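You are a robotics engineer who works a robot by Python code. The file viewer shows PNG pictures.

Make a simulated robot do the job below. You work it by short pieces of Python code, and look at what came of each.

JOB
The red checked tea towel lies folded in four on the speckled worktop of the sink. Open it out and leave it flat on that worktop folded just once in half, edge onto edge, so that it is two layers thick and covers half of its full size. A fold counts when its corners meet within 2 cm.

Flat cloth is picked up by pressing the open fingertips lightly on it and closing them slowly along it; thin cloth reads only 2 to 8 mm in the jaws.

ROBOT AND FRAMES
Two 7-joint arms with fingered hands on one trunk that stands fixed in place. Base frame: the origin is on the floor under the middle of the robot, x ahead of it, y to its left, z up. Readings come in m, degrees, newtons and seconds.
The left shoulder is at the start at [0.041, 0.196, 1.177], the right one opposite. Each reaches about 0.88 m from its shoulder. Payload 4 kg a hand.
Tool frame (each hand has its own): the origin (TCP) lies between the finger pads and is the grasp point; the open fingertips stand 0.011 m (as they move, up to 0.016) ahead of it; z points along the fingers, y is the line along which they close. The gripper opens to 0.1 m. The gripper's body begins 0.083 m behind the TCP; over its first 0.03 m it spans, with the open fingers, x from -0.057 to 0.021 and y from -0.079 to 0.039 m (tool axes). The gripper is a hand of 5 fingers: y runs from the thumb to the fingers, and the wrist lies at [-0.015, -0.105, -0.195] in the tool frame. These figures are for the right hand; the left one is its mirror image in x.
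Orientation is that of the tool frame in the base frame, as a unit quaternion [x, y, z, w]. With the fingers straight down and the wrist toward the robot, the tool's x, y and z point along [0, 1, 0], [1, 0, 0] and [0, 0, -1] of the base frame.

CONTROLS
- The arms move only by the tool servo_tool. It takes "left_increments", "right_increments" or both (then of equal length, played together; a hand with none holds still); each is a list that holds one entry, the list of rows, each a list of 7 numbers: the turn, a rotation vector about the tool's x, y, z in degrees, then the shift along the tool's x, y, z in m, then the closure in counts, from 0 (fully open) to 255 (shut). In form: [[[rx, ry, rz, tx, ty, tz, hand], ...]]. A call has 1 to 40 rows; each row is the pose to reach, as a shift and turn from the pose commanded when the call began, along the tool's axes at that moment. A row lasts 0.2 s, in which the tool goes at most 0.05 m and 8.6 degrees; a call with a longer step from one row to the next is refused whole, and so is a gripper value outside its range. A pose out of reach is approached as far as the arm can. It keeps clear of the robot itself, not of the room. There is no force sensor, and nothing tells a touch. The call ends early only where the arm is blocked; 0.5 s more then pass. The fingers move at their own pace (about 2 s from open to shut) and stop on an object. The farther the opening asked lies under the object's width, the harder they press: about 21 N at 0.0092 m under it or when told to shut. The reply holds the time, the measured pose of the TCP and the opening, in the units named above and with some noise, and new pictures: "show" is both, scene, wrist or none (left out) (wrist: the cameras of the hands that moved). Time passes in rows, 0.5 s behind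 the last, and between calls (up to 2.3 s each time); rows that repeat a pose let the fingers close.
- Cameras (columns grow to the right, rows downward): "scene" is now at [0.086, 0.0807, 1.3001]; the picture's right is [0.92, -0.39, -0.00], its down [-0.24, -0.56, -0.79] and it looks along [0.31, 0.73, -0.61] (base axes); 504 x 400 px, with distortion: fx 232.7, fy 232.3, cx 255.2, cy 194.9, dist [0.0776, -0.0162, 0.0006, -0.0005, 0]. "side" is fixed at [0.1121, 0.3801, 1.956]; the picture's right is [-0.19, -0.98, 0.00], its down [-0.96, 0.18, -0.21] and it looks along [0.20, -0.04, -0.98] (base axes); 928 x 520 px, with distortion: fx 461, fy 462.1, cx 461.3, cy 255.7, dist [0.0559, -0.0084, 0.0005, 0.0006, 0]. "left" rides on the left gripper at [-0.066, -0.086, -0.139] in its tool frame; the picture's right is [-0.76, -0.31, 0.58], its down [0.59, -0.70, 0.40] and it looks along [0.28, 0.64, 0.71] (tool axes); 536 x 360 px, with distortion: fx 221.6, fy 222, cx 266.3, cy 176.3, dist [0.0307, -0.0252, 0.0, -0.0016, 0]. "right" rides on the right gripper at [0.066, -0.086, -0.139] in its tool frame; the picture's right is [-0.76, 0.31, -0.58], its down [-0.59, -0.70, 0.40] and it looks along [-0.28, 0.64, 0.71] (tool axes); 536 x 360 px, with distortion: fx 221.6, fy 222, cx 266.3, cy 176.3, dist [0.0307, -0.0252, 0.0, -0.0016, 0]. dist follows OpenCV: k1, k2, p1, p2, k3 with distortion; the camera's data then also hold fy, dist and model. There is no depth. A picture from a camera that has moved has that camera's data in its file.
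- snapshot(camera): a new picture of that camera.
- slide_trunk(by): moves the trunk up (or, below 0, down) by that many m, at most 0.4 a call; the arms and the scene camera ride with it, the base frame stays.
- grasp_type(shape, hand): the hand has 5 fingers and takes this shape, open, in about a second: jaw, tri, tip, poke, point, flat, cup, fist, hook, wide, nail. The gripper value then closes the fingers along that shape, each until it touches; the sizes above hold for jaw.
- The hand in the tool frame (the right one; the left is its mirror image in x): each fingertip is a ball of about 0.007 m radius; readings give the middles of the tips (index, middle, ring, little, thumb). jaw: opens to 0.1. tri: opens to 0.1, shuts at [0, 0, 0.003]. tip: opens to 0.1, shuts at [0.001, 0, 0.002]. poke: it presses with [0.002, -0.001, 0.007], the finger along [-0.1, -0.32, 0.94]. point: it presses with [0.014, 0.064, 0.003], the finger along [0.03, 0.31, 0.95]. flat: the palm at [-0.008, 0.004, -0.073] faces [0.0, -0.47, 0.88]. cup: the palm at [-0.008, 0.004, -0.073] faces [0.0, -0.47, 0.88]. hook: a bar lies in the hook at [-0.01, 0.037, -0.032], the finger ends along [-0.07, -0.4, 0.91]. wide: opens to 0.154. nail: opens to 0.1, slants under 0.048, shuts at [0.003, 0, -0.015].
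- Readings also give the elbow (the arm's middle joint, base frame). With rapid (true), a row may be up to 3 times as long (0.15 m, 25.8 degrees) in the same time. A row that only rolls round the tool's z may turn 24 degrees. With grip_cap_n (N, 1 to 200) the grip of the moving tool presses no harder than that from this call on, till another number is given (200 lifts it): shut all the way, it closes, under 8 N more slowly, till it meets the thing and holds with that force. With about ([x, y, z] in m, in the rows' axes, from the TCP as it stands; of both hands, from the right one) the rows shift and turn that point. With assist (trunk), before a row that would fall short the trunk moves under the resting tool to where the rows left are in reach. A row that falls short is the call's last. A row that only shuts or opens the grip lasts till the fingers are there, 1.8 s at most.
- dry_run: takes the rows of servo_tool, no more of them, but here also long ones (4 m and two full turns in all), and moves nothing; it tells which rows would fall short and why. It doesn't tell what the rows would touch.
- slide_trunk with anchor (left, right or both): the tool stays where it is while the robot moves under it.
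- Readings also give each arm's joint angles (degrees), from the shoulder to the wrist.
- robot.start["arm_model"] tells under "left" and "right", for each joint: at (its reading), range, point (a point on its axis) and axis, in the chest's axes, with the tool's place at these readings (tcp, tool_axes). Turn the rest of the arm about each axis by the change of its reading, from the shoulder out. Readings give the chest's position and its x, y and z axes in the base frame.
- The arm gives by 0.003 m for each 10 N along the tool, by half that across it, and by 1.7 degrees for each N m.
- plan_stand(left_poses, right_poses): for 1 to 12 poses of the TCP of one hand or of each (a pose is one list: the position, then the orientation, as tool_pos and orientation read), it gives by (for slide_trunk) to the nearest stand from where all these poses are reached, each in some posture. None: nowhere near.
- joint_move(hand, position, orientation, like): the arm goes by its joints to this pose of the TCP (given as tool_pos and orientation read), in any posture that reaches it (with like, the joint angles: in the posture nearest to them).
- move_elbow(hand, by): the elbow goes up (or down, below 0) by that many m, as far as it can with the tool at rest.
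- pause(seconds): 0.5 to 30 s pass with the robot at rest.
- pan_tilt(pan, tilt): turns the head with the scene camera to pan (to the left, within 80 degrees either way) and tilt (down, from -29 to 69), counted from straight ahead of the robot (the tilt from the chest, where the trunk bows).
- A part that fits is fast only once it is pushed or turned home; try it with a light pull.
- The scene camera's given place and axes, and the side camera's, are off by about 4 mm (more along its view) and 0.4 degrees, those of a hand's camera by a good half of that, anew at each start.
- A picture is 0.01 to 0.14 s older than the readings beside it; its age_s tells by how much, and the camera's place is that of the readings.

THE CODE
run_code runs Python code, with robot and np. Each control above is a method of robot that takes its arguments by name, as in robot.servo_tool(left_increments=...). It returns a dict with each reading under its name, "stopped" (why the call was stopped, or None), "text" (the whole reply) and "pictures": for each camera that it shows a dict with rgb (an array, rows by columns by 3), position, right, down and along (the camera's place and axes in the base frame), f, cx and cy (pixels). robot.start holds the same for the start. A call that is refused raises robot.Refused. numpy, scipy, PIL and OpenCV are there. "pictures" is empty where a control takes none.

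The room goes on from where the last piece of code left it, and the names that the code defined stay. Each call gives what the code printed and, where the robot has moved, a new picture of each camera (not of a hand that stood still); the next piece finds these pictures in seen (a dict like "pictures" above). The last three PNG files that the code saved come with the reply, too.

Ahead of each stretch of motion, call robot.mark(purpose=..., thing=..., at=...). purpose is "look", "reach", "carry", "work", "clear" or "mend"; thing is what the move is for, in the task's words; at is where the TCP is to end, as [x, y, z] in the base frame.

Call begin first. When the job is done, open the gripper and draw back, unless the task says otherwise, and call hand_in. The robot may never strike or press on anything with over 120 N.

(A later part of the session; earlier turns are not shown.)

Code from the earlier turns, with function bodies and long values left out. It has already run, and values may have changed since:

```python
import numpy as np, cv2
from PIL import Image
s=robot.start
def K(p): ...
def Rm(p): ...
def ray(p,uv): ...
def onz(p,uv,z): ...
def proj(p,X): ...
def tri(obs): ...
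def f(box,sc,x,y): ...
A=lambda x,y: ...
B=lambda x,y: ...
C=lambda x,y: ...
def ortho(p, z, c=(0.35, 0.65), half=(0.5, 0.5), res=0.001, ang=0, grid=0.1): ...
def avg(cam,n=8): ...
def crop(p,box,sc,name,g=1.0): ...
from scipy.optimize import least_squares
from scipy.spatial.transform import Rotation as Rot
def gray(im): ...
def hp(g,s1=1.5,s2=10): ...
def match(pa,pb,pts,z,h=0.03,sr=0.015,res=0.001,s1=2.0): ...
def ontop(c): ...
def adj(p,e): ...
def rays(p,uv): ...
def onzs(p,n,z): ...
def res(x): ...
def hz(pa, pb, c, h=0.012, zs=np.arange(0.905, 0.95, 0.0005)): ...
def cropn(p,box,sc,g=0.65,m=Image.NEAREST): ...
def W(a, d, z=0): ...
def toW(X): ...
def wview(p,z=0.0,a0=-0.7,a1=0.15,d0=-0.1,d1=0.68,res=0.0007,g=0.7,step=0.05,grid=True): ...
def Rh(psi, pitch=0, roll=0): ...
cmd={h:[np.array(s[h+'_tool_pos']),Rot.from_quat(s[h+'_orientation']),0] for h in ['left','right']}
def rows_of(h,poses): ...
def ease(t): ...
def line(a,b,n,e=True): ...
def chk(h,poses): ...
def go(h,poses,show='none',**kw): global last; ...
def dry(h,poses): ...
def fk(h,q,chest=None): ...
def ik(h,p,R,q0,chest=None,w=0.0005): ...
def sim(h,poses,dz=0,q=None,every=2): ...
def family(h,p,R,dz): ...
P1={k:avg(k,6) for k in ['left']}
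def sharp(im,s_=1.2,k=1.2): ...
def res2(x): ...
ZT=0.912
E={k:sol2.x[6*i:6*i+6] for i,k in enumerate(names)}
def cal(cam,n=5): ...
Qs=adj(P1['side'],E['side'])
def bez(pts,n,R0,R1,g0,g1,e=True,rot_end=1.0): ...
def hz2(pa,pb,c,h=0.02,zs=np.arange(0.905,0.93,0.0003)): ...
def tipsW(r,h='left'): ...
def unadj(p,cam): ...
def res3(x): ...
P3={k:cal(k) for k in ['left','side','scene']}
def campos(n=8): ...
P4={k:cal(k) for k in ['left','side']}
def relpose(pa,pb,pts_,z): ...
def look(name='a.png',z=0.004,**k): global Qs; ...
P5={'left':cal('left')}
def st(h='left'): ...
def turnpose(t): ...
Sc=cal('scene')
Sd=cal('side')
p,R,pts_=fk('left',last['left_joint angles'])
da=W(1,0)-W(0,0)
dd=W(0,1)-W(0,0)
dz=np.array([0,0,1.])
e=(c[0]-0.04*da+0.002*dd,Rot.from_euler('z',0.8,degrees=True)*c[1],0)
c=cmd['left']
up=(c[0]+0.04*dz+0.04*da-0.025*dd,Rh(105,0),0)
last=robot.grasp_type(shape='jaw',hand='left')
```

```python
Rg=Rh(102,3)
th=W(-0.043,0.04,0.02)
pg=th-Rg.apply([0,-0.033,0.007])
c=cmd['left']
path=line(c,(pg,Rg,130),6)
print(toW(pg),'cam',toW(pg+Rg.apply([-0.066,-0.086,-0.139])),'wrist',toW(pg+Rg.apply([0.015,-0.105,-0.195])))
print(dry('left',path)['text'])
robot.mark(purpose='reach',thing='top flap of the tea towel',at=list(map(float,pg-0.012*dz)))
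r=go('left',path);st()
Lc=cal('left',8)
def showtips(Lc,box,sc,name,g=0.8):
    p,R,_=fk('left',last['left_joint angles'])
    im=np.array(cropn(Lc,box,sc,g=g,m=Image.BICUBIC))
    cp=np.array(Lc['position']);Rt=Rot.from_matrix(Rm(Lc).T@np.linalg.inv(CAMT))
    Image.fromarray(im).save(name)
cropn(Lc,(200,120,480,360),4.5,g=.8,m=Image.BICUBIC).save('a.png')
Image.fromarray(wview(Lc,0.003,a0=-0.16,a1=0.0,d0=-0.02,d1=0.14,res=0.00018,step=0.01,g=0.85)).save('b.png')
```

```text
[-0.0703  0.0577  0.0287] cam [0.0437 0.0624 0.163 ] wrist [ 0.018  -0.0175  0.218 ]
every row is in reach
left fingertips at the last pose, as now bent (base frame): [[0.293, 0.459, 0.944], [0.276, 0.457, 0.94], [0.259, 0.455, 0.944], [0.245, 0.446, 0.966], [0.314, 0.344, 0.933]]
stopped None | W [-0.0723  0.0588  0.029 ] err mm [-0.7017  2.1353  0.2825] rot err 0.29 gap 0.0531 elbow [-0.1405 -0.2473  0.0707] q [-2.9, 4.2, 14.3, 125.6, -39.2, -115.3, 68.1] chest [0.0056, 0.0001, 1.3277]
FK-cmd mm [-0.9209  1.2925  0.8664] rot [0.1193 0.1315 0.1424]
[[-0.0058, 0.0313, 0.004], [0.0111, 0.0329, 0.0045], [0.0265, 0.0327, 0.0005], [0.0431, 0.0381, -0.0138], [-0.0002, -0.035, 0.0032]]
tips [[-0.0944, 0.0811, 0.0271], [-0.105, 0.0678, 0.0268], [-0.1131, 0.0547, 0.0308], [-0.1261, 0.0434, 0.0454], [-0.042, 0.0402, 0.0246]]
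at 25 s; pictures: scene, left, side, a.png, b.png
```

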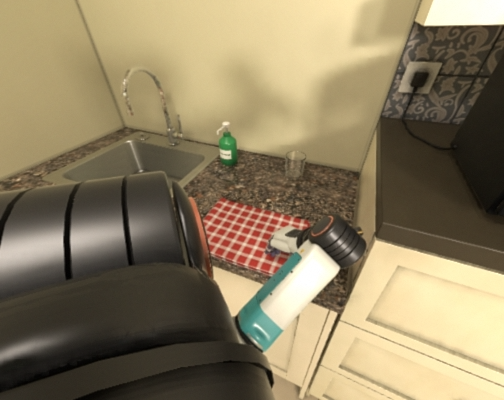

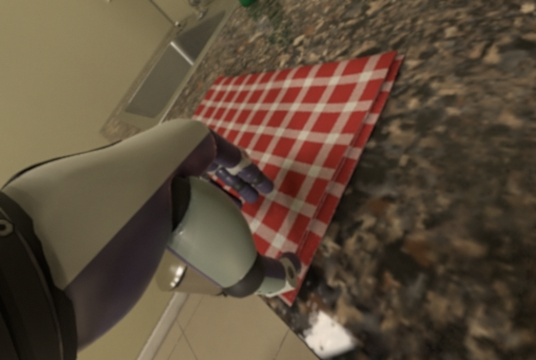

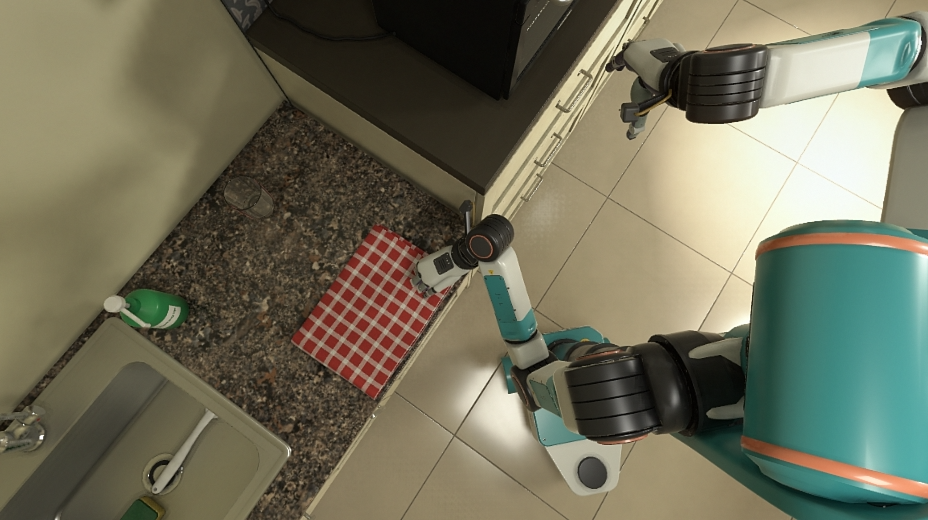

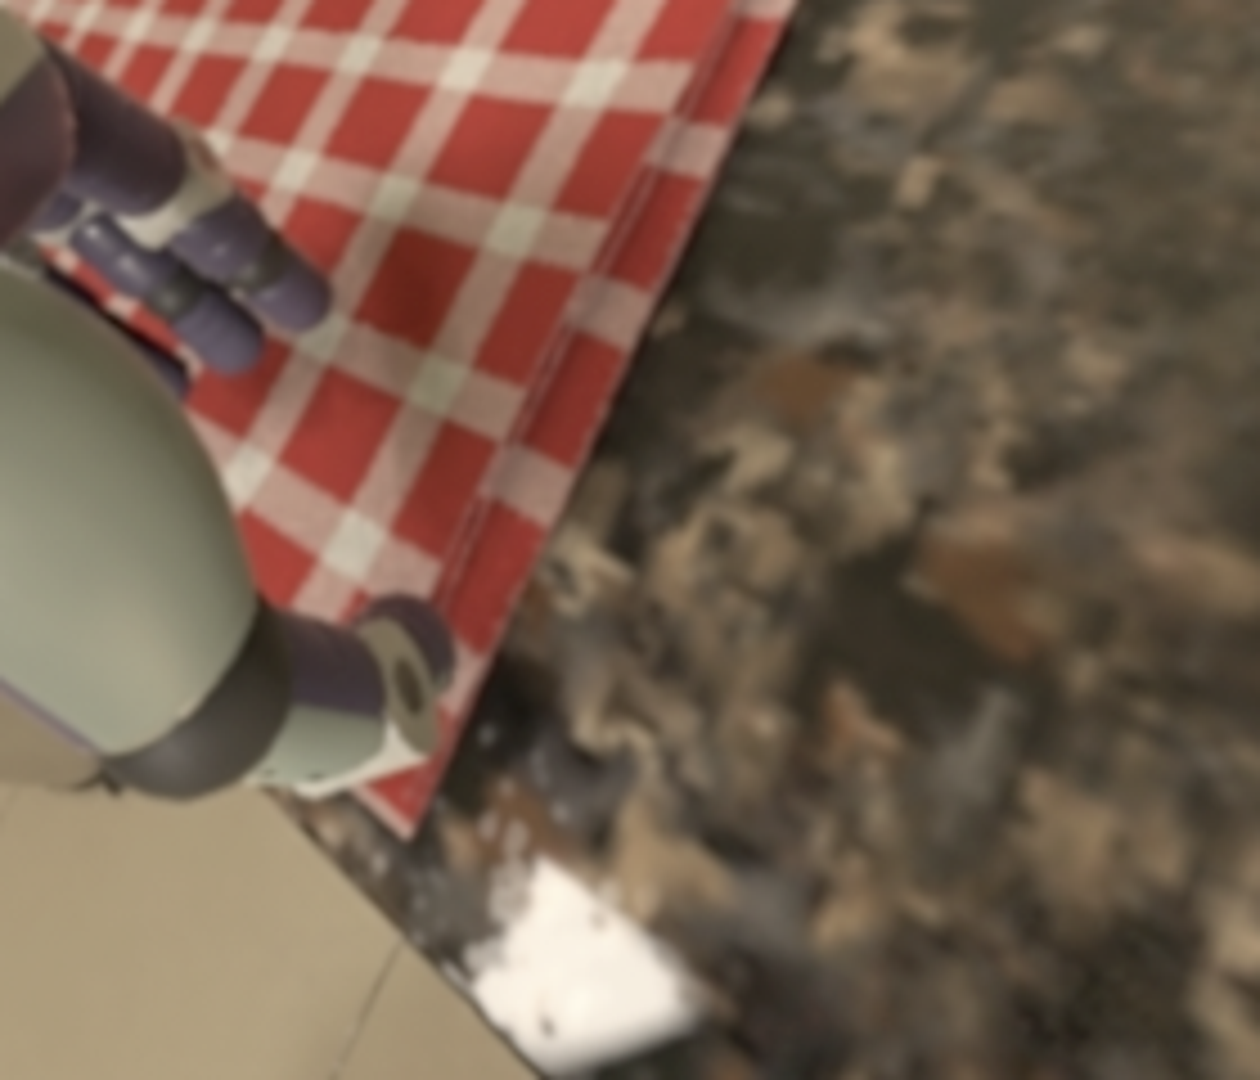

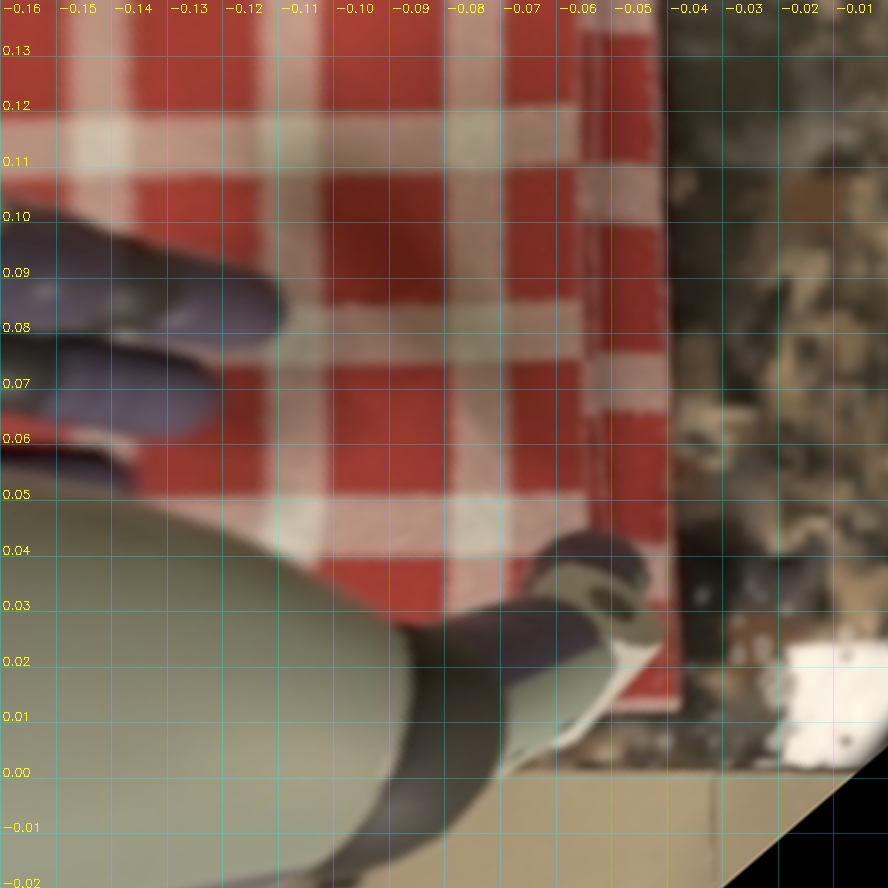

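```python
CAMT=np.array([[-0.76,-0.31,0.58],[0.59,-0.70,0.40],[0.28,0.64,0.71]])
R0_=Rot.from_quat(s['left_orientation']).as_matrix()
# exact nominal camera axes in tool frame from the right/left start data
CAMT=Rm(s['pictures']['left'])@R0_
CAMP=np.array([-0.066,-0.086,-0.139])
def toolpose_from_cam(pc):
    # undo calibration to get tool pose consistent with calibrated camera pc
    Re=Rot.from_rotvec(E['left'][3:]).as_matrix();Rn=Re.T@Rm(pc);pn=pc['position']-Rn.T@E['left'][:3]
    Rt=Rn.T@CAMT;return pn-Rt@CAMP,Rot.from_matrix(Rt)
PER=0.0341
def gridfit(pc,seeds,angle,z=0.918,dbg=None):
    u=np.array([np.cos(angle),np.sin(angle)]);v=np.array([-u[1],u[0]])
    res=0.0003;n=int(0.011/res);t=np.arange(-n,n+1)*res;w=cv2.GaussianBlur((abs(t)<0.0053).astype('f4')[None],(0,0),3)[0]
    T=(w[None]+w[:,None]).astype('f4');found=[]
    for c in seeds:
        im=ortho(pc,z,c=c,half=(0.024,0.024),res=res,ang=angle)[...,1].astype('f4')
        r=cv2.matchTemplate(im,T,cv2.TM_CCOEFF_NORMED);_,m,_,l=cv2.minMaxLoc(r);x,y=l
        if m<0.93 or not(0<x<r.shape[1]-1 and 0<y<r.shape[0]-1): continue
        dx=(r[y,x-1]-r[y,x+1])/(2*(r[y,x-1]-2*r[y,x]+r[y,x+1]));dy=(r[y-1,x]-r[y+1,x])/(2*(r[y-1,x]-2*r[y,x]+r[y+1,x]))
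        X=c+u*(x+dx+n-im.shape[1]/2)*res-v*(y+dy+n-im.shape[0]/2)*res
        if all(np.linalg.norm(X-q)>0.01 for q in found): found.append(X)
    F=np.array(found);ij=np.round(np.c_[(F-F[0])@u,(F-F[0])@v]/PER)
    G=np.c_[F[0]+PER*(ij[:,:1]*u+ij[:,1:]*v),np.full(len(F),z)]
    n_=rays(pc,proj(pc,np.c_[F,np.full(len(F),z)]))
    def fres(e):
        q=adj(pc,e);Rr=Rot.from_matrix(Rm(q).T@Rm(pc)).as_rotvec()
        return np.r_[((onzs(q,n_,z)-G)[:,:2]/0.0003).ravel(),Rr[:2]/0.002]
    o=least_squares(fres,np.zeros(6),loss='soft_l1',x_scale=0.001)
    q=adj(pc,o.x);p,R=toolpose_from_cam(q)
    return p,R,len(F),np.std(o.fun),q
def seedsW(a0,a1,d0,d1): return [W(a,d)[:2] for a in np.arange(a0,a1,0.012) for d in np.arange(d0,d1,0.012)]
p,R,n,sd,_=gridfit(P5['left'],seedsW(-0.17,-0.02,0.15,0.34),np.radians(-40))
print('graze',n,sd,((p+R.apply([[0.011,0.0836,-0.0172],[0.0002,-0.0852,-0.0141]]))[:,2]-0.918)*1000,(p[2]-ZT)*1000)
p,R,n,sd,_=gridfit(P4['left'],seedsW(-0.17,-0.02,0.15,0.34),np.radians(-40))
print('first touch',n,sd,((p+R.apply([[0.0106,0.0841,-0.0159],[0.0002,-0.0852,-0.0141]]))[:,2]-0.918)*1000,(p[2]-ZT)*1000)
p,R,n,sd,_=gridfit(P3['left'],seedsW(-0.17,-0.02,0.15,0.34),np.radians(-40))
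print('no touch',n,sd,((p+R.apply([[0.0106,0.0841,-0.0159],[0.0002,-0.0852,-0.0141]]))[:,2]-0.918)*1000,(p[2]-ZT)*1000)
p,R,n,sd,_=gridfit(Lc,seedsW(-0.2,-0.07,0.04,0.2),np.radians(-44))
print('now',n,sd,((p+R.apply(last['left_fingertips']))[:,2]-0.918)*1000,(p[2]-ZT)*1000)
```

```text
graze 19 1.9483820602338486 [5.1832 3.4476] -5.289478149798077
first touch 17 2.2682652432741905 [4.8511 3.5072] -4.842674982617479
no touch 17 2.2575449205822067 [7.0223 5.8452] -2.578647665401168
now 14 2.3476724984658306 [21.4158 20.9738 24.9042 39.4862 17.7103] 29.270853757785154
at 25 s; pictures: none, as the robot has not moved
```

```python
def crossings(pc,seeds,angle,z=0.918,thr=0.93):
    u=np.array([np.cos(angle),np.sin(angle)]);v=np.array([-u[1],u[0]])
    res=0.0003;n=int(0.011/res);t=np.arange(-n,n+1)*res;w=cv2.GaussianBlur((abs(t)<0.0053).astype('f4')[None],(0,0),3)[0]
    T=(w[None]+w[:,None]).astype('f4');found=[]
    for c in seeds:
        im=ortho(pc,z,c=c,half=(0.024,0.024),res=res,ang=angle)[...,1].astype('f4')
        r=cv2.matchTemplate(im,T,cv2.TM_CCOEFF_NORMED);_,m,_,l=cv2.minMaxLoc(r);x,y=l
        if m<thr or not(0<x<r.shape[1]-1 and 0<y<r.shape[0]-1): continue
        dx=(r[y,x-1]-r[y,x+1])/(2*(r[y,x-1]-2*r[y,x]+r[y,x+1]));dy=(r[y-1,x]-r[y+1,x])/(2*(r[y-1,x]-2*r[y,x]+r[y+1,x]))
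        X=c+u*(x+dx+n-im.shape[1]/2)*res-v*(y+dy+n-im.shape[0]/2)*res
        if all(np.linalg.norm(X-q)>0.01 for q in found): found.append(X)
    F=np.array(found);ij=np.round(np.c_[(F-F[0])@u,(F-F[0])@v]/PER);return F,ij
Sa=adj(P1['side'],E['side'])
F,ij=crossings(Sa,seedsW(-0.2,0,0.13,0.37),np.radians(-40),thr=0.88)
Aff=np.linalg.lstsq(np.c_[ij,np.ones(len(ij))],F,rcond=None)[0];print(len(F),np.linalg.norm(Aff[:2],axis=1),np.degrees(np.arctan2(Aff[:2,1],Aff[:2,0])),np.std(np.c_[ij,np.ones(len(ij))]@Aff-F))
F,ij=crossings(Qs,seedsW(-0.33,-0.07,0.04,0.22),np.radians(46),thr=0.88)
Aff2=np.linalg.lstsq(np.c_[ij,np.ones(len(ij))],F,rcond=None)[0];print(len(F),np.linalg.norm(Aff2[:2],axis=1),np.degrees(np.arctan2(Aff2[:2,1],Aff2[:2,0])),np.std(np.c_[ij,np.ones(len(ij))]@Aff2-F))
for nm,pc,sd_,an in [('graze',P5['left'],seedsW(-0.17,-0.02,0.15,0.34),-40),('now',Lc,seedsW(-0.2,-0.07,0.04,0.2),-44)]:
    F,ij=crossings(pc,sd_,np.radians(an));A_=np.linalg.lstsq(np.c_[ij,np.ones(len(ij))],F,rcond=None)[0]
    print(nm,np.linalg.norm(A_[:2],axis=1),np.degrees(np.arctan2(A_[:2,1],A_[:2,0])))
    print(np.c_[ij,(np.c_[ij,np.ones(len(ij))]@A_-F)*1000].round(2).tolist())
```

```text
42 [0.0338 0.0339] [-41.2557  49.985 ] 0.0006222664764733222
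36 [0.0338 0.0338] [ 44.4997 135.5272] 0.0006433855964455419
graze [0.0338 0.0337] [-40.8738  50.6311]
[[0.0, 0.0, 0.38, 0.18], [0.0, -2.0, -0.3, 0.2], [0.0, -1.0, -0.22, 0.39], [1.0, 0.0, -0.15, -0.41], [1.0, 1.0, 0.4, -0.55], [1.0, -2.0, -0.05, -0.2], [1.0, -1.0, -0.42, -0.42], [2.0, 3.0, -0.28, 0.71], [2.0, -1.0, 0.08, 0.24], [2.0, -0.0, -0.02, 0.02], [2.0, 1.0, 0.15, -0.52], [2.0, 2.0, 0.46, 0.07], [2.0, -2.0, 0.45, 0.34], [3.0, 2.0, 0.32, -0.23], [3.0, 3.0, -0.07, 0.29], [3.0, -2.0, 0.67, 0.04], [3.0, -1.0, -0.25, 0.2], [3.0, -0.0, -0.84, 0.09], [3.0, 1.0, -0.32, -0.44]]
now [0.0336 0.034 ] [-43.4663  44.5678]
[[0.0, 0.0, 0.46, -0.05], [0.0, 1.0, 0.09, -0.1], [1.0, 0.0, -0.07, -0.24], [1.0, 1.0, -0.11, 0.06], [2.0, -1.0, -0.59, -0.17], [2.0, 0.0, 0.15, -0.31], [2.0, 1.0, -0.47, 0.38], [3.0, 0.0, 0.23, 0.3], [3.0, 1.0, -0.09, 1.06], [4.0, -3.0, -0.23, 0.48], [4.0, -2.0, -0.06, 0.3], [4.0, -1.0, 0.52, -0.76], [4.0, 0.0, 0.47, -0.63], [4.0, 1.0, -0.31, -0.31]]
at 25 s; pictures: none, as the robot has not moved
```

```python
Lref=Lc
ptsTab=[W(a,d)[:2] for a in np.arange(-0.02,0.055,0.012) for d in np.arange(0.04,0.26,0.02)]
ptsClo=[W(a,d)[:2] for a in np.arange(-0.16,-0.07,0.017) for d in np.arange(0.12,0.23,0.017)]
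def track(pb,ref=None,useCloth=True):
    pa=ref or Lref
    for it in range(2):
        Xs=[];ns=[]
        for pts_,z in [(ptsTab,0.9115)]+([(ptsClo,0.917)] if useCloth else []):
            ms=[m for m in match(pa,pb,pts_,z,h=0.011,sr=0.006,res=0.0004,s1=2) if m[2]>0.9]
            if ms:
                Xs.append([[*m[0],z] for m in ms]);ns.append(rays(pb,proj(pb,[[*(m[0]+m[1]),z] for m in ms])))
        X=np.vstack(Xs);n=np.vstack(ns)
        o=least_squares(lambda e:((onzs(adj(pb,e),n,X[:,2])-X)[:,:2]/0.00015).ravel(),np.zeros(6),loss='soft_l1',x_scale=0.001)
        pb=adj(pb,o.x)
    p,R=toolpose_from_cam(pb)
    T=np.array([toW(x) for x in p+R.apply(last['left_fingertips'])])
    print('track n',len(X),'sd',round(np.std(o.fun),2),'tips mm (idx,mid,ring,thumb)',(T[[0,1,2,4]]*1000).round(1).tolist())
    return p,R,pb
p_,R_,_=track(cal('left'))
def about(c,pt,dR,shift):
    # rotate pose c by tool-frame rotation dR about tool point pt, then shift in world
    R=c[1]*dR;return (c[0]+c[1].apply(pt)-R.apply(pt)+shift,R,c[2])
c=cmd['left'];TH=np.array([0,-0.035,0.0032])
e=about(c,TH,Rot.from_euler('x',-1.5,degrees=True),-0.0185*dz-0.0005*da)
r=go('left',line(c,e,5));st()
Lc=cal('left',8);p_,R_,Lc=track(Lc)
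cropn(Lc,(200,120,480,360),4.5,g=.8,m=Image.BICUBIC).save('a.png')
```

```text
track n 119 sd 0.03 tips mm (idx,mid,ring,thumb) [[-95.8, 81.3, 26.9], [-106.4, 68.0, 26.5], [-114.5, 54.9, 30.4], [-43.4, 40.3, 24.1]]
stopped None | W [-0.0709  0.0597  0.0139] err mm [1.322  1.5221 2.7737] rot err 0.61 gap 0.0496 elbow [-0.1433 -0.2597  0.0707] q [-4.4, 3.4, 13.6, 123.7, -40.0, -112.1, 70.7] chest [0.0053, -0.0002, 1.3277]
FK-cmd mm [-0.2989  1.1596  2.8669] rot [ 0.3722 -0.2915  0.1511]
[[-0.0058, 0.0313, 0.004], [0.0109, 0.0317, 0.0043], [0.0265, 0.0315, 0.0], [0.0424, 0.034, -0.0126], [-0.0002, -0.0322, 0.0017]]
tips [[-0.0942, 0.0809, 0.0123], [-0.1037, 0.0672, 0.0119], [-0.1118, 0.0538, 0.0161], [-0.1219, 0.0413, 0.0288], [-0.0441, 0.0415, 0.01]]
track n 92 sd 2.11 tips mm (idx,mid,ring,thumb) [[-95.7, 80.8, 12.3], [-105.1, 67.0, 11.9], [-113.3, 53.7, 16.1], [-45.6, 41.4, 9.9]]
at 27 s; pictures: scene, left, side, a.png
```

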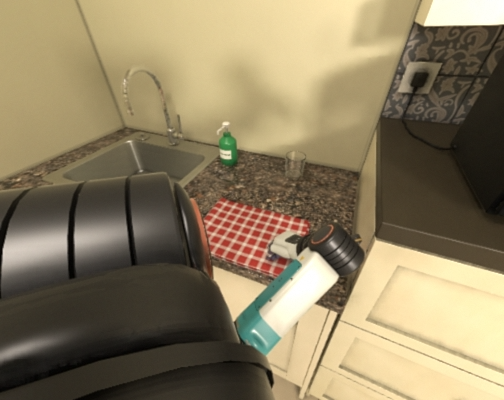

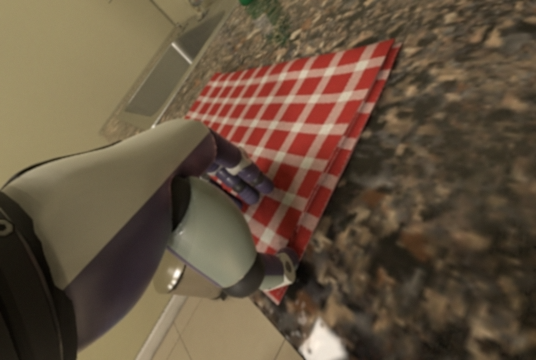

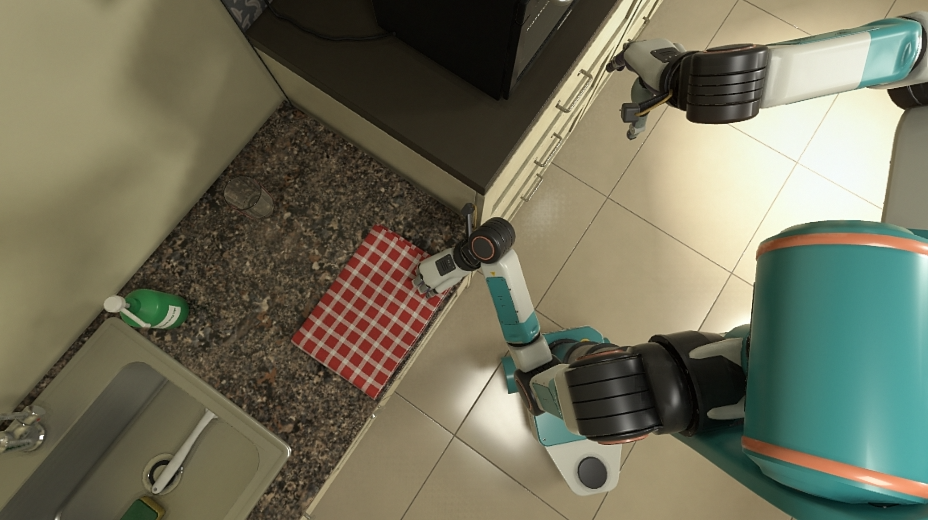

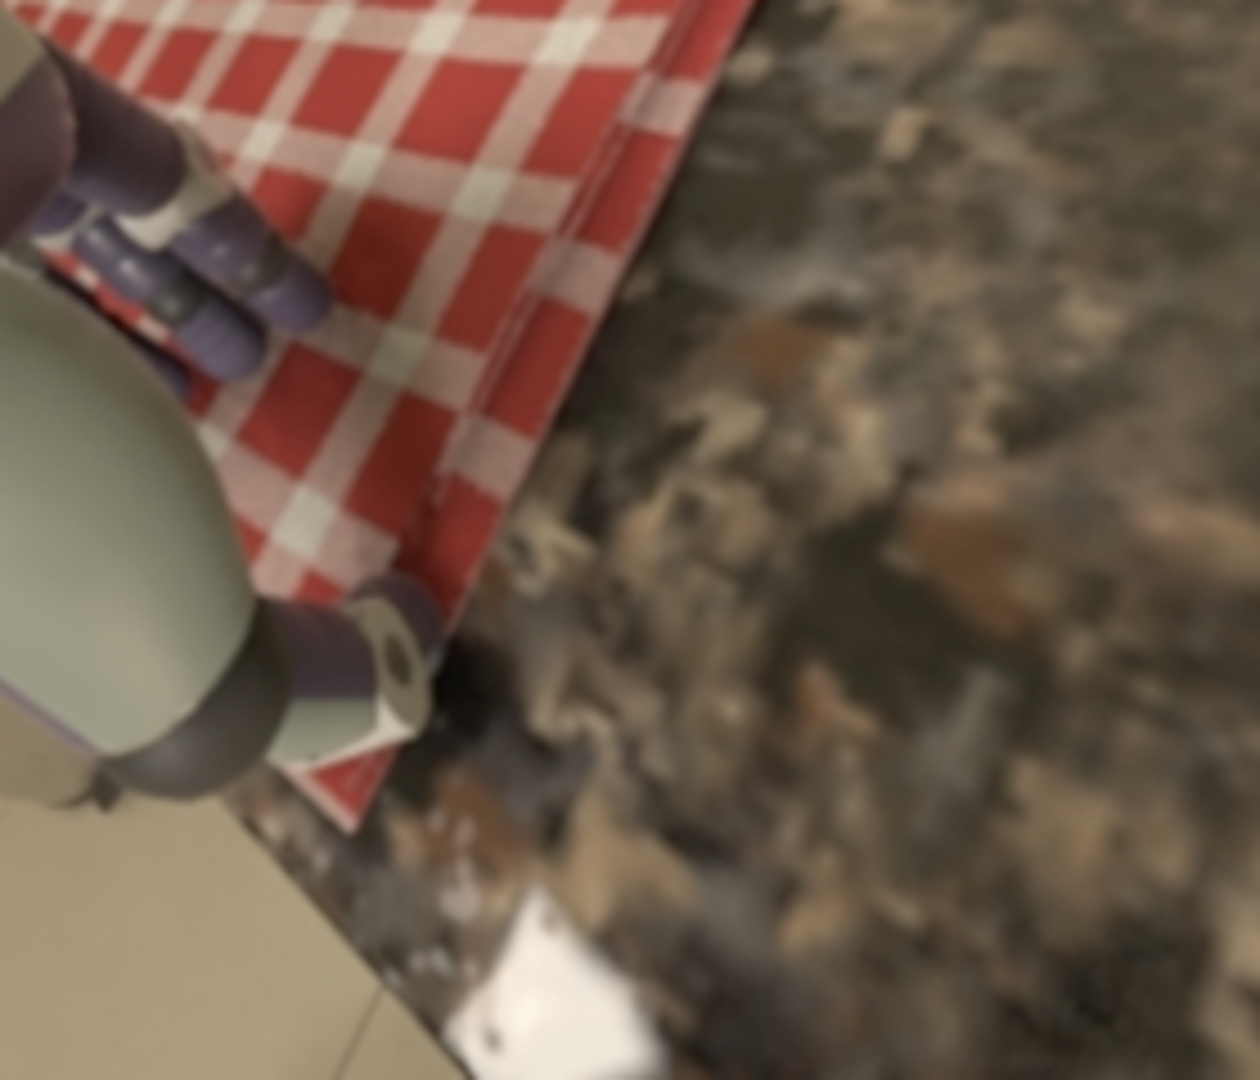

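```python
p_,R_,Lc=track(Lc,useCloth=False)
def cmpv(A_,B_,z=0.003,name='b.png',**k):
    kw=dict(a0=-0.15,a1=-0.02,d0=-0.005,d1=0.16,res=0.0002,step=0.01,g=0.8);kw.update(k)
    def sh(p): q=dict(p);q['rgb']=sharp(p['rgb']);return q
    Image.fromarray(np.hstack([wview(sh(A_),z,**kw),wview(sh(B_),z,**kw)])).save(name)
cmpv(Lref,Lc)
cropn(avg('scene'),(255,235,315,295),14,g=.8,m=Image.BICUBIC).save('a.png')
```

```text
track n 52 sd 2.54 tips mm (idx,mid,ring,thumb) [[-95.7, 80.9, 12.3], [-105.2, 67.2, 11.9], [-113.4, 53.9, 16.1], [-45.7, 41.4, 9.9]]
at 27 s; pictures: b.png, a.png
```

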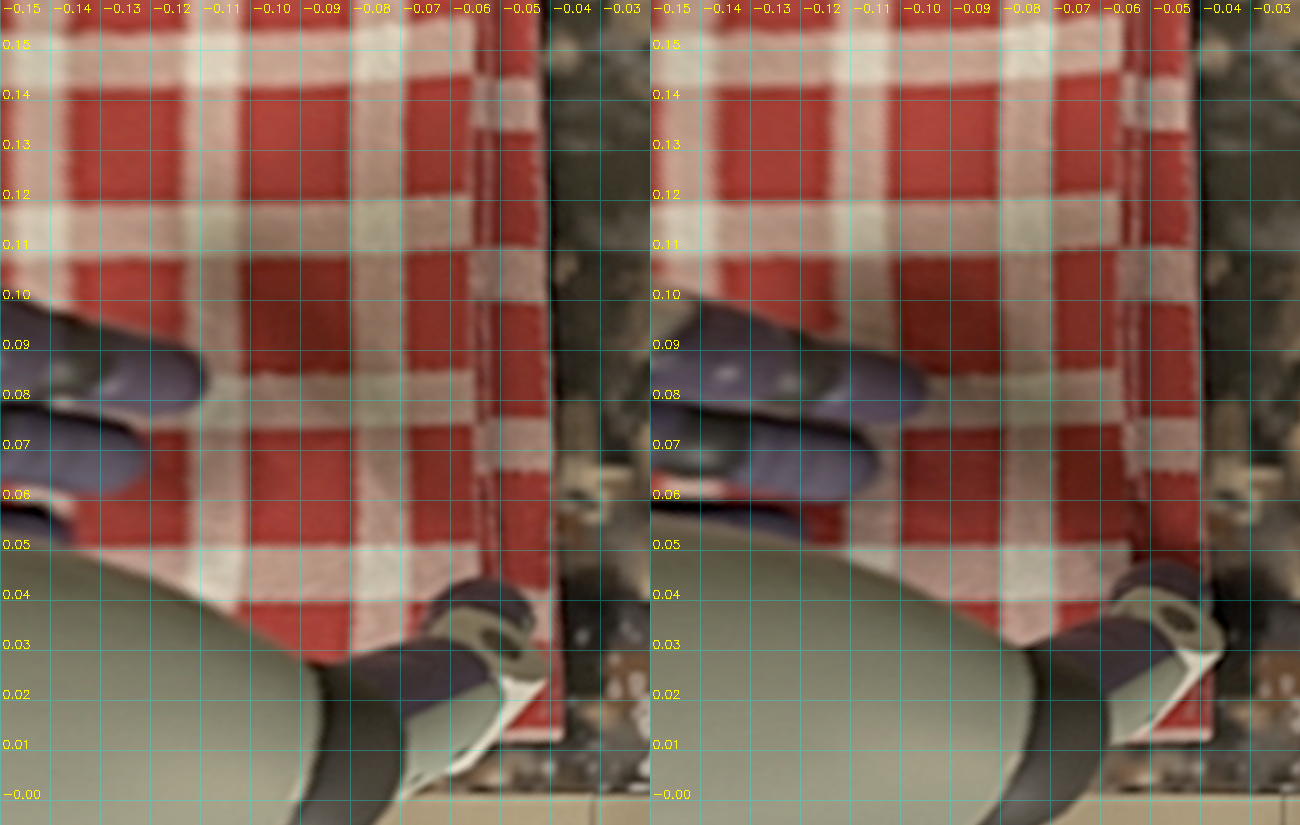

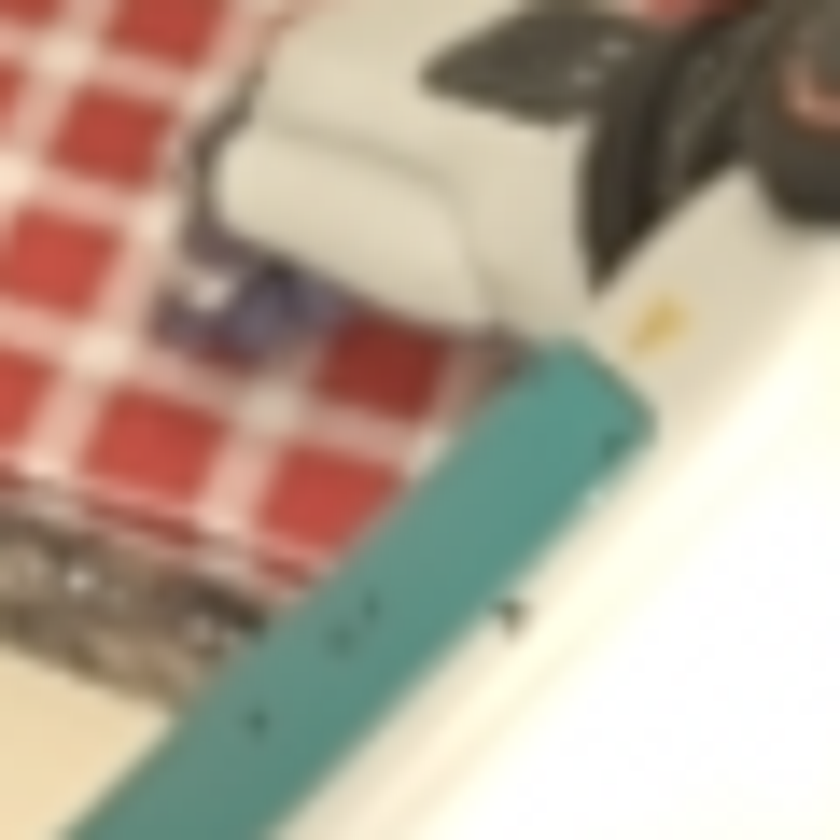

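```python
c=cmd['left'];TH=np.array([0,-0.033,0.011])
e=about(c,TH,Rot.from_euler('x',3.6,degrees=True),0.0036*dz)
print('expected',[(toW(x)*1000).round(1).tolist() for x in e[0]+e[1].apply(np.array(last['left_fingertips'])[[0,1,4]])])
r=go('left',line(c,e,3));st()
Lc=cal('left',8);p_,R_,Lc=track(Lc)
print('track-cmd',(toW(p_)-toW(e[0]))*1000,(e[1].inv()*R_).as_rotvec(degrees=True))
cropn(Lc,(200,120,400,330),5,g=.8,m=Image.BICUBIC).save('a.png')
```

```text
expected [[-94.5, 80.0, 9.2], [-103.9, 66.3, 8.9], [-44.3, 40.7, 10.5]]
stopped None | W [-0.0737  0.0586  0.0134] err mm [-1.3142  1.9514  0.7119] rot err 0.31 gap 0.0493 elbow [-0.1385 -0.2589  0.0727] q [-3.8, 3.1, 16.3, 124.2, -36.6, -112.8, 68.9] chest [0.0054, -0.0, 1.3276]
FK-cmd mm [-1.8696  0.6337  0.3902] rot [0.1634 0.1463 0.1603]
[[-0.0058, 0.0313, 0.004], [0.0109, 0.0317, 0.0043], [0.0265, 0.0315, 0.0], [0.0424, 0.034, -0.0126], [-0.001, -0.0333, 0.0033]]
tips [[-0.0963, 0.0807, 0.0095], [-0.1058, 0.067, 0.0092], [-0.1141, 0.0538, 0.0136], [-0.1247, 0.0418, 0.0262], [-0.0449, 0.0414, 0.0093]]
track n 87 sd 2.35 tips mm (idx,mid,ring,thumb) [[-96.9, 81.0, 9.8], [-106.4, 67.2, 9.5], [-114.7, 54.0, 13.8], [-45.5, 41.5, 9.3]]
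track-cmd [-2.5072  0.8078  0.5466] [-0.1477 -0.0526  0.235 ]
at 28 s; pictures: scene, left, side, a.png
```

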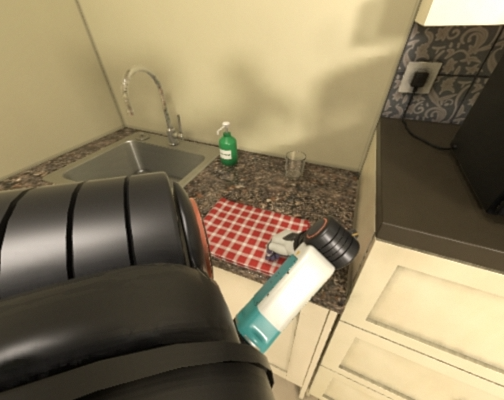

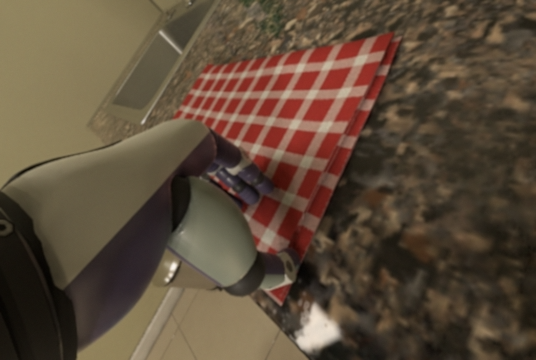

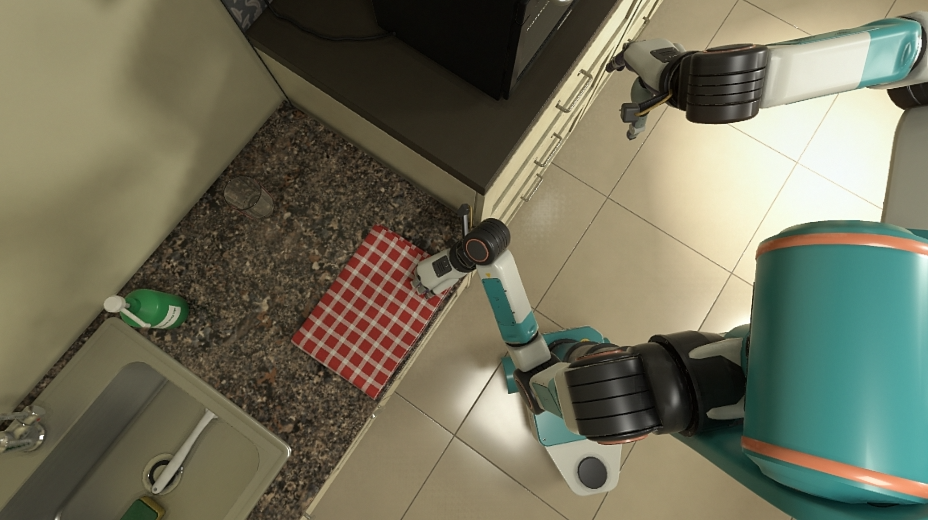

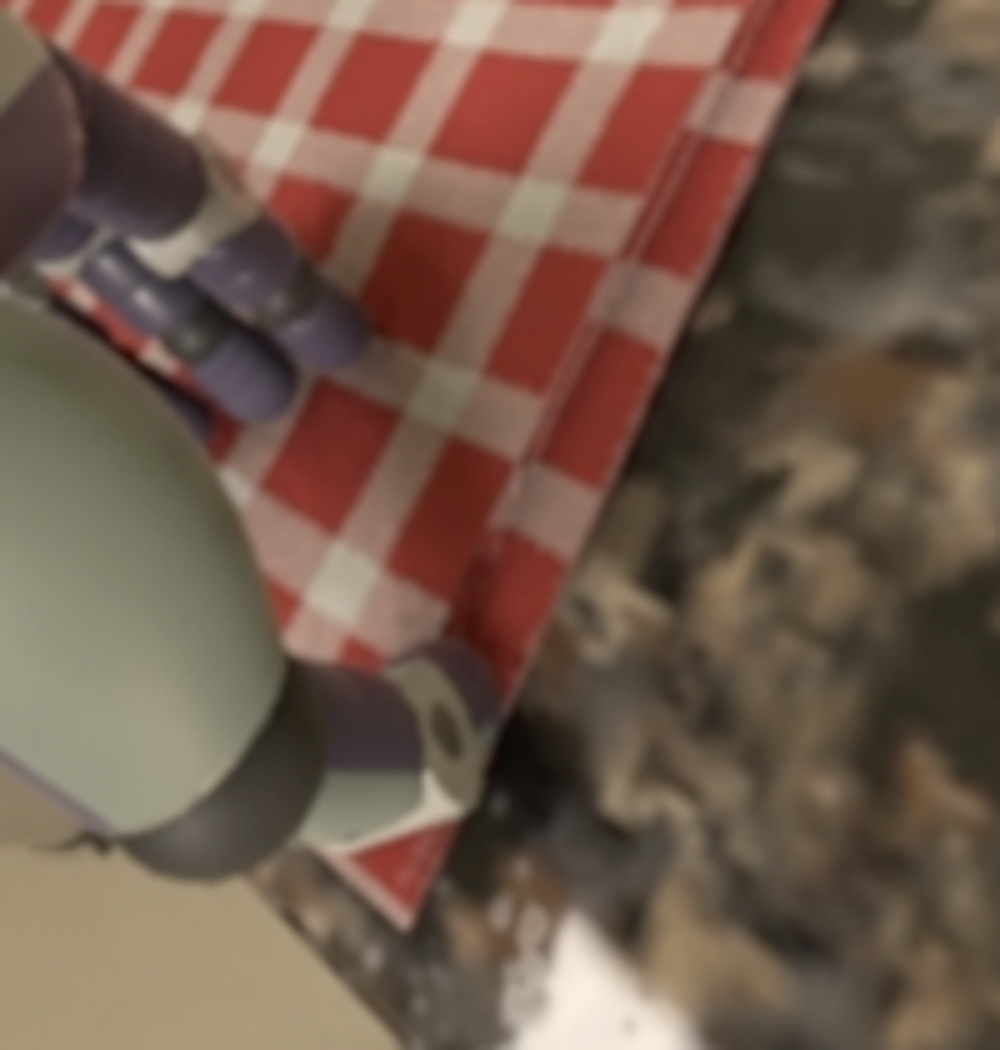

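```python
c=cmd['left']
ydir=c[1].apply([0,1,0]);ydir[2]=0;ydir/=np.linalg.norm(ydir)
b=about(c,TH,Rot.from_euler('x',0.7,degrees=True),0.0003*dz)
path=[b]+[(b[0]+ydir*0.5*(g-130)*0.1/255,b[1],g) for g in (142,154,166)]
robot.mark(purpose='work',thing='top flap of the tea towel',at=list(map(float,path[-1][0])))
r=go('left',path,grip_cap_n=15);st()
Lp=Lc;Lc=cal('left',8);p_,R_,Lc=track(Lc,useCloth=False)
print('track-cmd',(toW(p_)-toW(cmd['left'][0]))*1000)
cropn(Lc,(200,120,400,330),5,g=.8,m=Image.BICUBIC).save('a.png')
cmpv(Lp,Lc)
cropn(avg('scene'),(245,225,315,295),12,g=.8,m=Image.BICUBIC).save('c.png')
```

```text
stopped None | W [-0.0787  0.0627  0.0133] err mm [-0.4178  1.4116  0.7138] rot err 0.25 gap 0.0256 elbow [-0.1399 -0.256   0.0695] q [-3.8, 3.5, 17.7, 124.2, -35.4, -112.4, 68.2] chest [0.0055, 0.0002, 1.3277]
FK-cmd mm [-1.9574  0.9638  1.0851] rot [-0.1229  0.0569  0.1972]
[[-0.0052, 0.0146, 0.0028], [0.0107, 0.0189, 0.0029], [0.0266, 0.018, -0.0001], [0.0435, 0.0204, -0.0126], [-0.0009, -0.0101, -0.0004]]
tips [[-0.0887, 0.0753, 0.0109], [-0.1011, 0.0644, 0.0109], [-0.109, 0.0506, 0.0139], [-0.1202, 0.0377, 0.0264], [-0.0704, 0.0582, 0.014]]
track n 37 sd 0.27 tips mm (idx,mid,ring,thumb) [[-89.4, 75.1, 10.8], [-101.7, 64.2, 10.7], [-109.6, 50.3, 13.7], [-71.0, 58.0, 13.8]]
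track-cmd [-2.572   0.7163  0.9104]
at 29 s; pictures: scene, left, side, a.png, b.png, c.png
```

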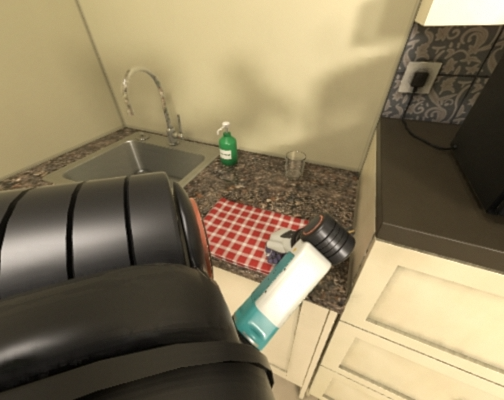

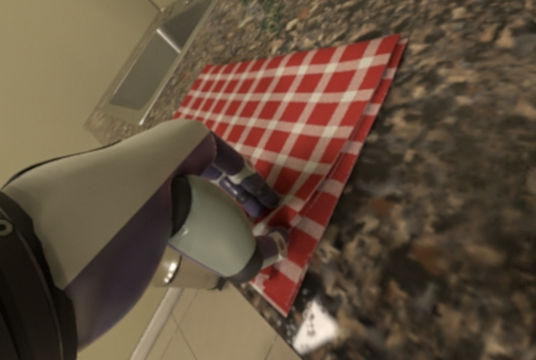

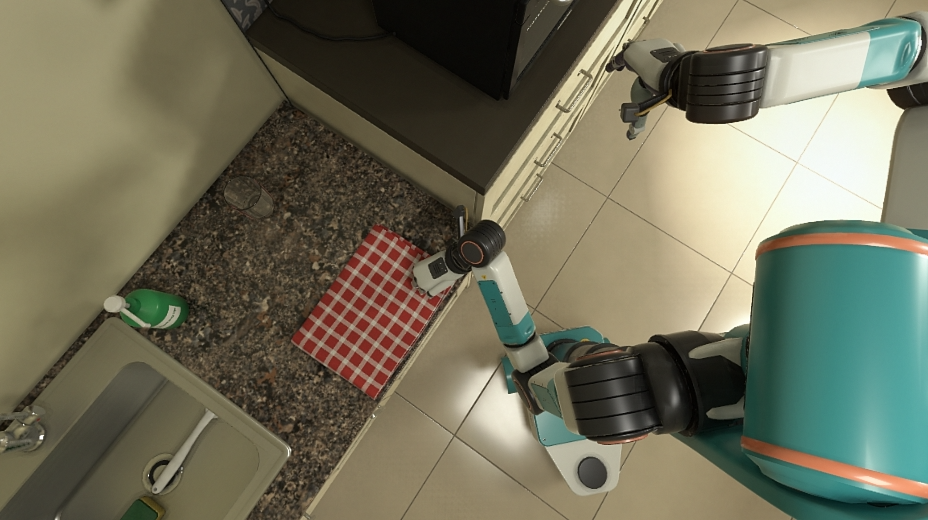

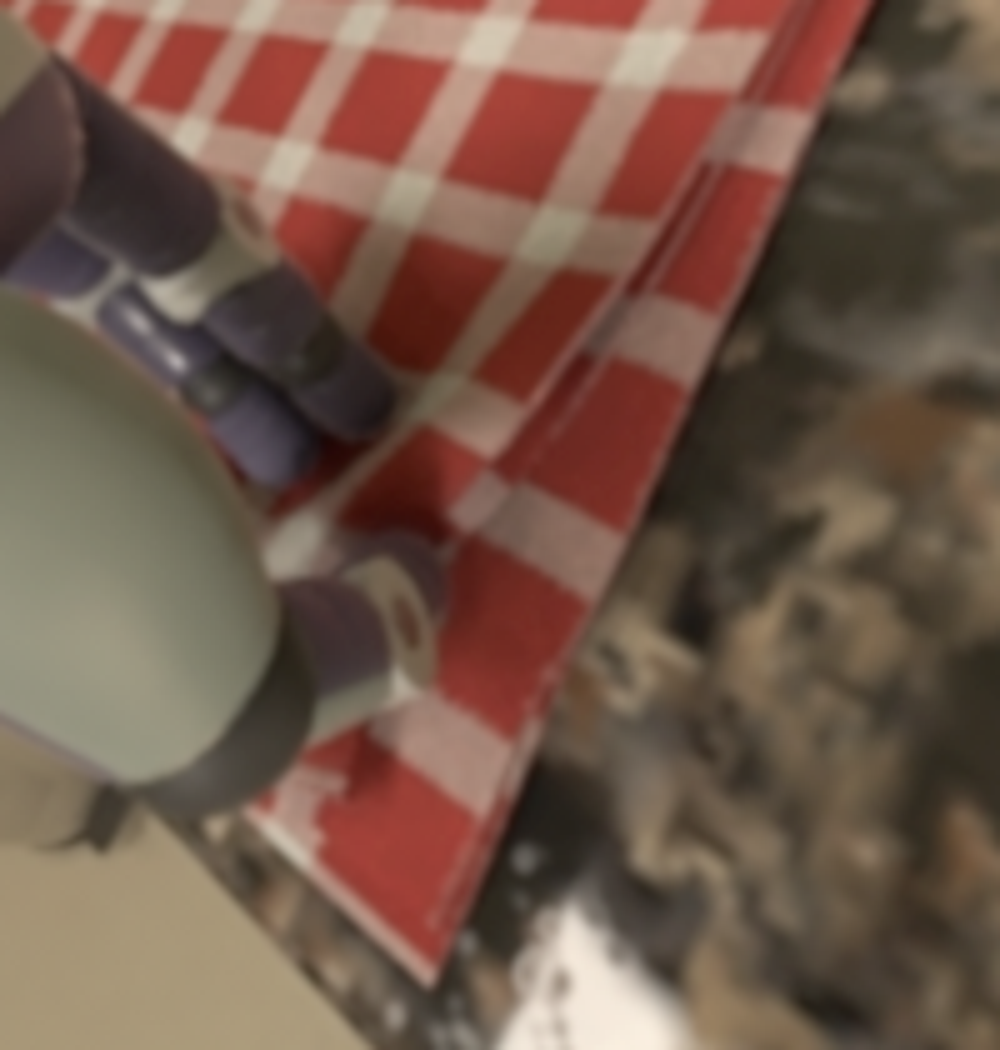

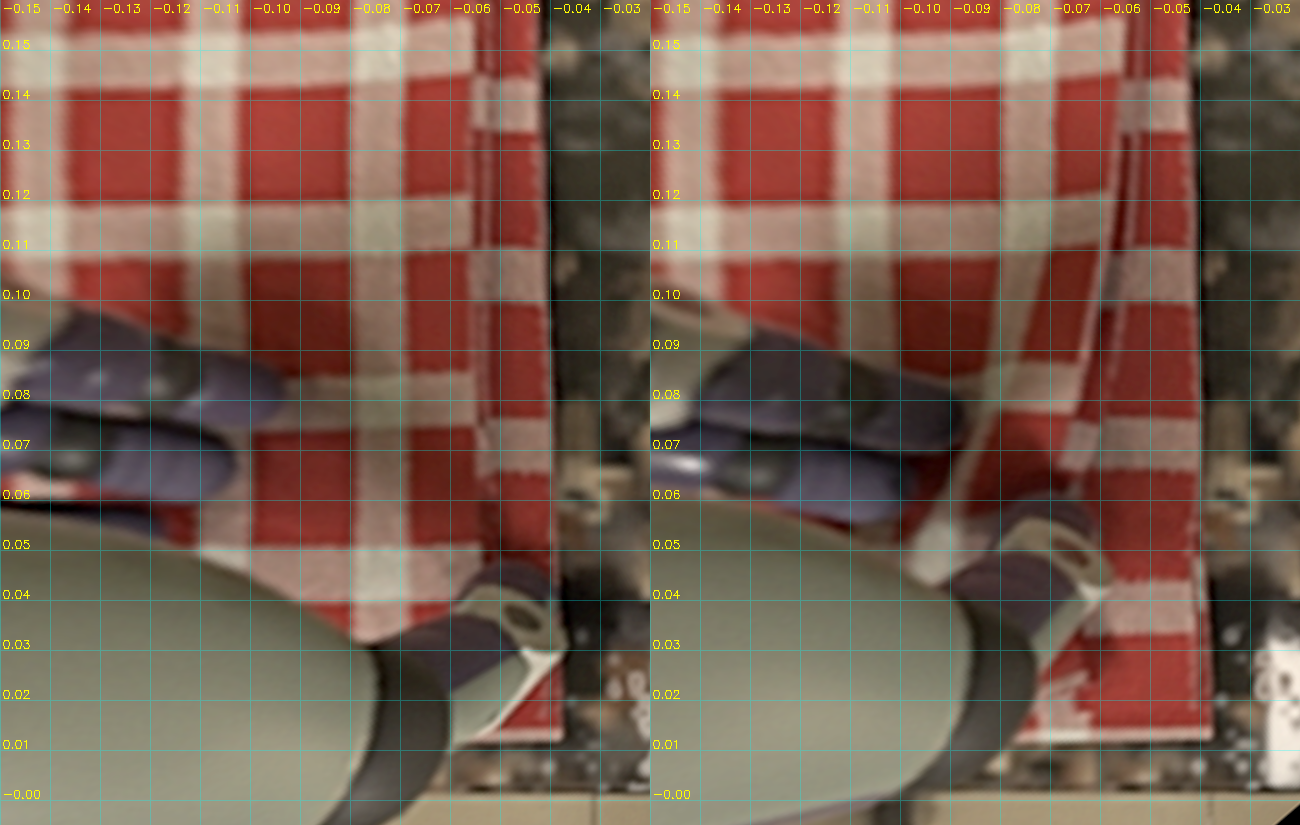

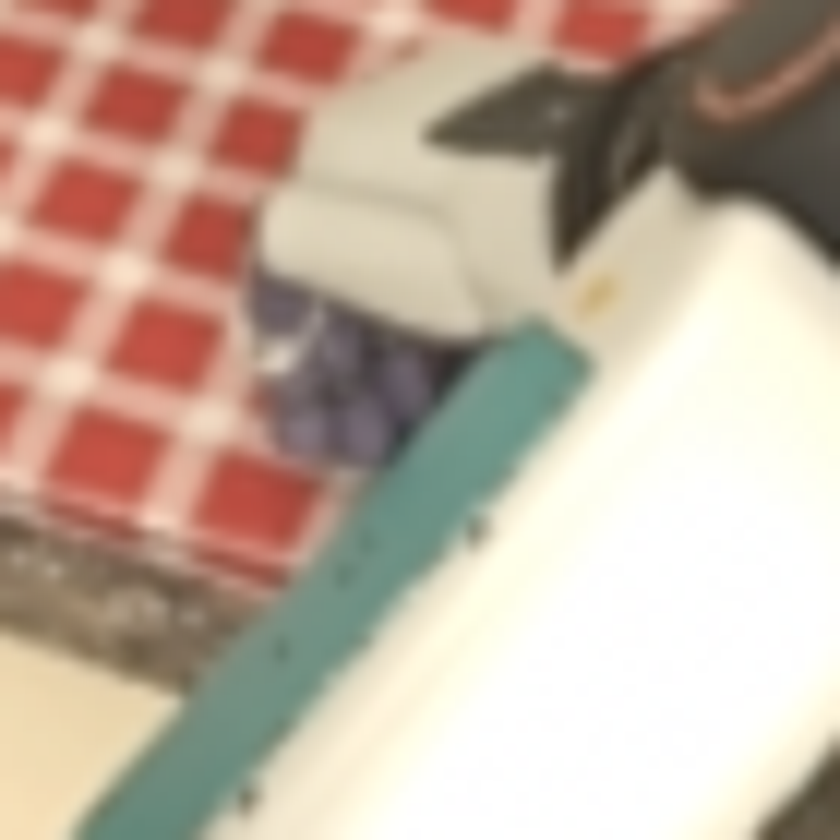

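```python
c=cmd['left']
path=[(c[0]+ydir*0.002,c[1],190),(c[0]+ydir*0.003,c[1],215),(c[0]+ydir*0.003,c[1],255),(c[0]+ydir*0.003,c[1],255)]
r=go('left',path);st()
Lc=cal('left',4)
cropn(Lc,(200,120,400,330),5,g=.8,m=Image.BICUBIC).save('a.png')
c=cmd['left']
e=(c[0]+0.04*dz-0.006*da,c[1],255)
robot.mark(purpose='work',thing='top flap of the tea towel',at=list(map(float,e[0])))
r=go('left',line(c,e,5));st()
Lc=cal('left',4)
cropn(Lc,(200,100,440,360),4,g=.8,m=Image.BICUBIC).save('b.png')
cropn(avg('scene',3),(200,190,340,300),7,g=.8,m=Image.BICUBIC).save('c.png')
```

```text
stopped None | W [-0.0806  0.0642  0.012 ] err mm [-0.0941  0.8772 -0.5862] rot err 0.25 gap 0.0126 elbow [-0.143  -0.2578  0.073 ] q [-3.7, 3.7, 18.0, 123.9, -35.1, -112.1, 68.2] chest [0.0054, 0.0001, 1.3277]
FK-cmd mm [-0.7184  1.7179  0.7097] rot [-0.1451 -0.0491  0.208 ]
[[-0.006, 0.0111, 0.0033], [0.0109, 0.0113, 0.0032], [0.027, 0.0094, -0.0002], [0.0438, 0.0126, -0.0124], [-0.0005, -0.0043, -0.0009]]
tips [[-0.0867, 0.0765, 0.0101], [-0.0961, 0.0625, 0.0102], [-0.1033, 0.0479, 0.0135], [-0.1151, 0.0356, 0.0257], [-0.0768, 0.0634, 0.0142]]
stopped None | W [-0.0862  0.0631  0.0528] err mm [-0.5515 -0.1655  0.2138] rot err 0.21 gap 0.0065 elbow [-0.1173 -0.2512  0.0733] q [0.4, 0.9, 21.7, 128.9, -39.9, -115.2, 58.2] chest [0.0053, -0.0006, 1.3282]
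FK-cmd mm [-0.7677 -0.747   0.4153] rot [0.0772 0.05   0.2007]
[[-0.0068, 0.0112, 0.0035], [0.0112, 0.0108, 0.0031], [0.028, 0.0074, 0.0007], [0.0434, 0.0075, -0.0121], [-0.0016, -0.0034, -0.0002]]
tips [[-0.0923, 0.0747, 0.0495], [-0.1019, 0.0595, 0.0499], [-0.1082, 0.0435, 0.0523], [-0.1167, 0.0307, 0.0652], [-0.083, 0.0624, 0.0532]]
at 32 s; pictures: scene, left, side, a.png, b.png, c.png
```

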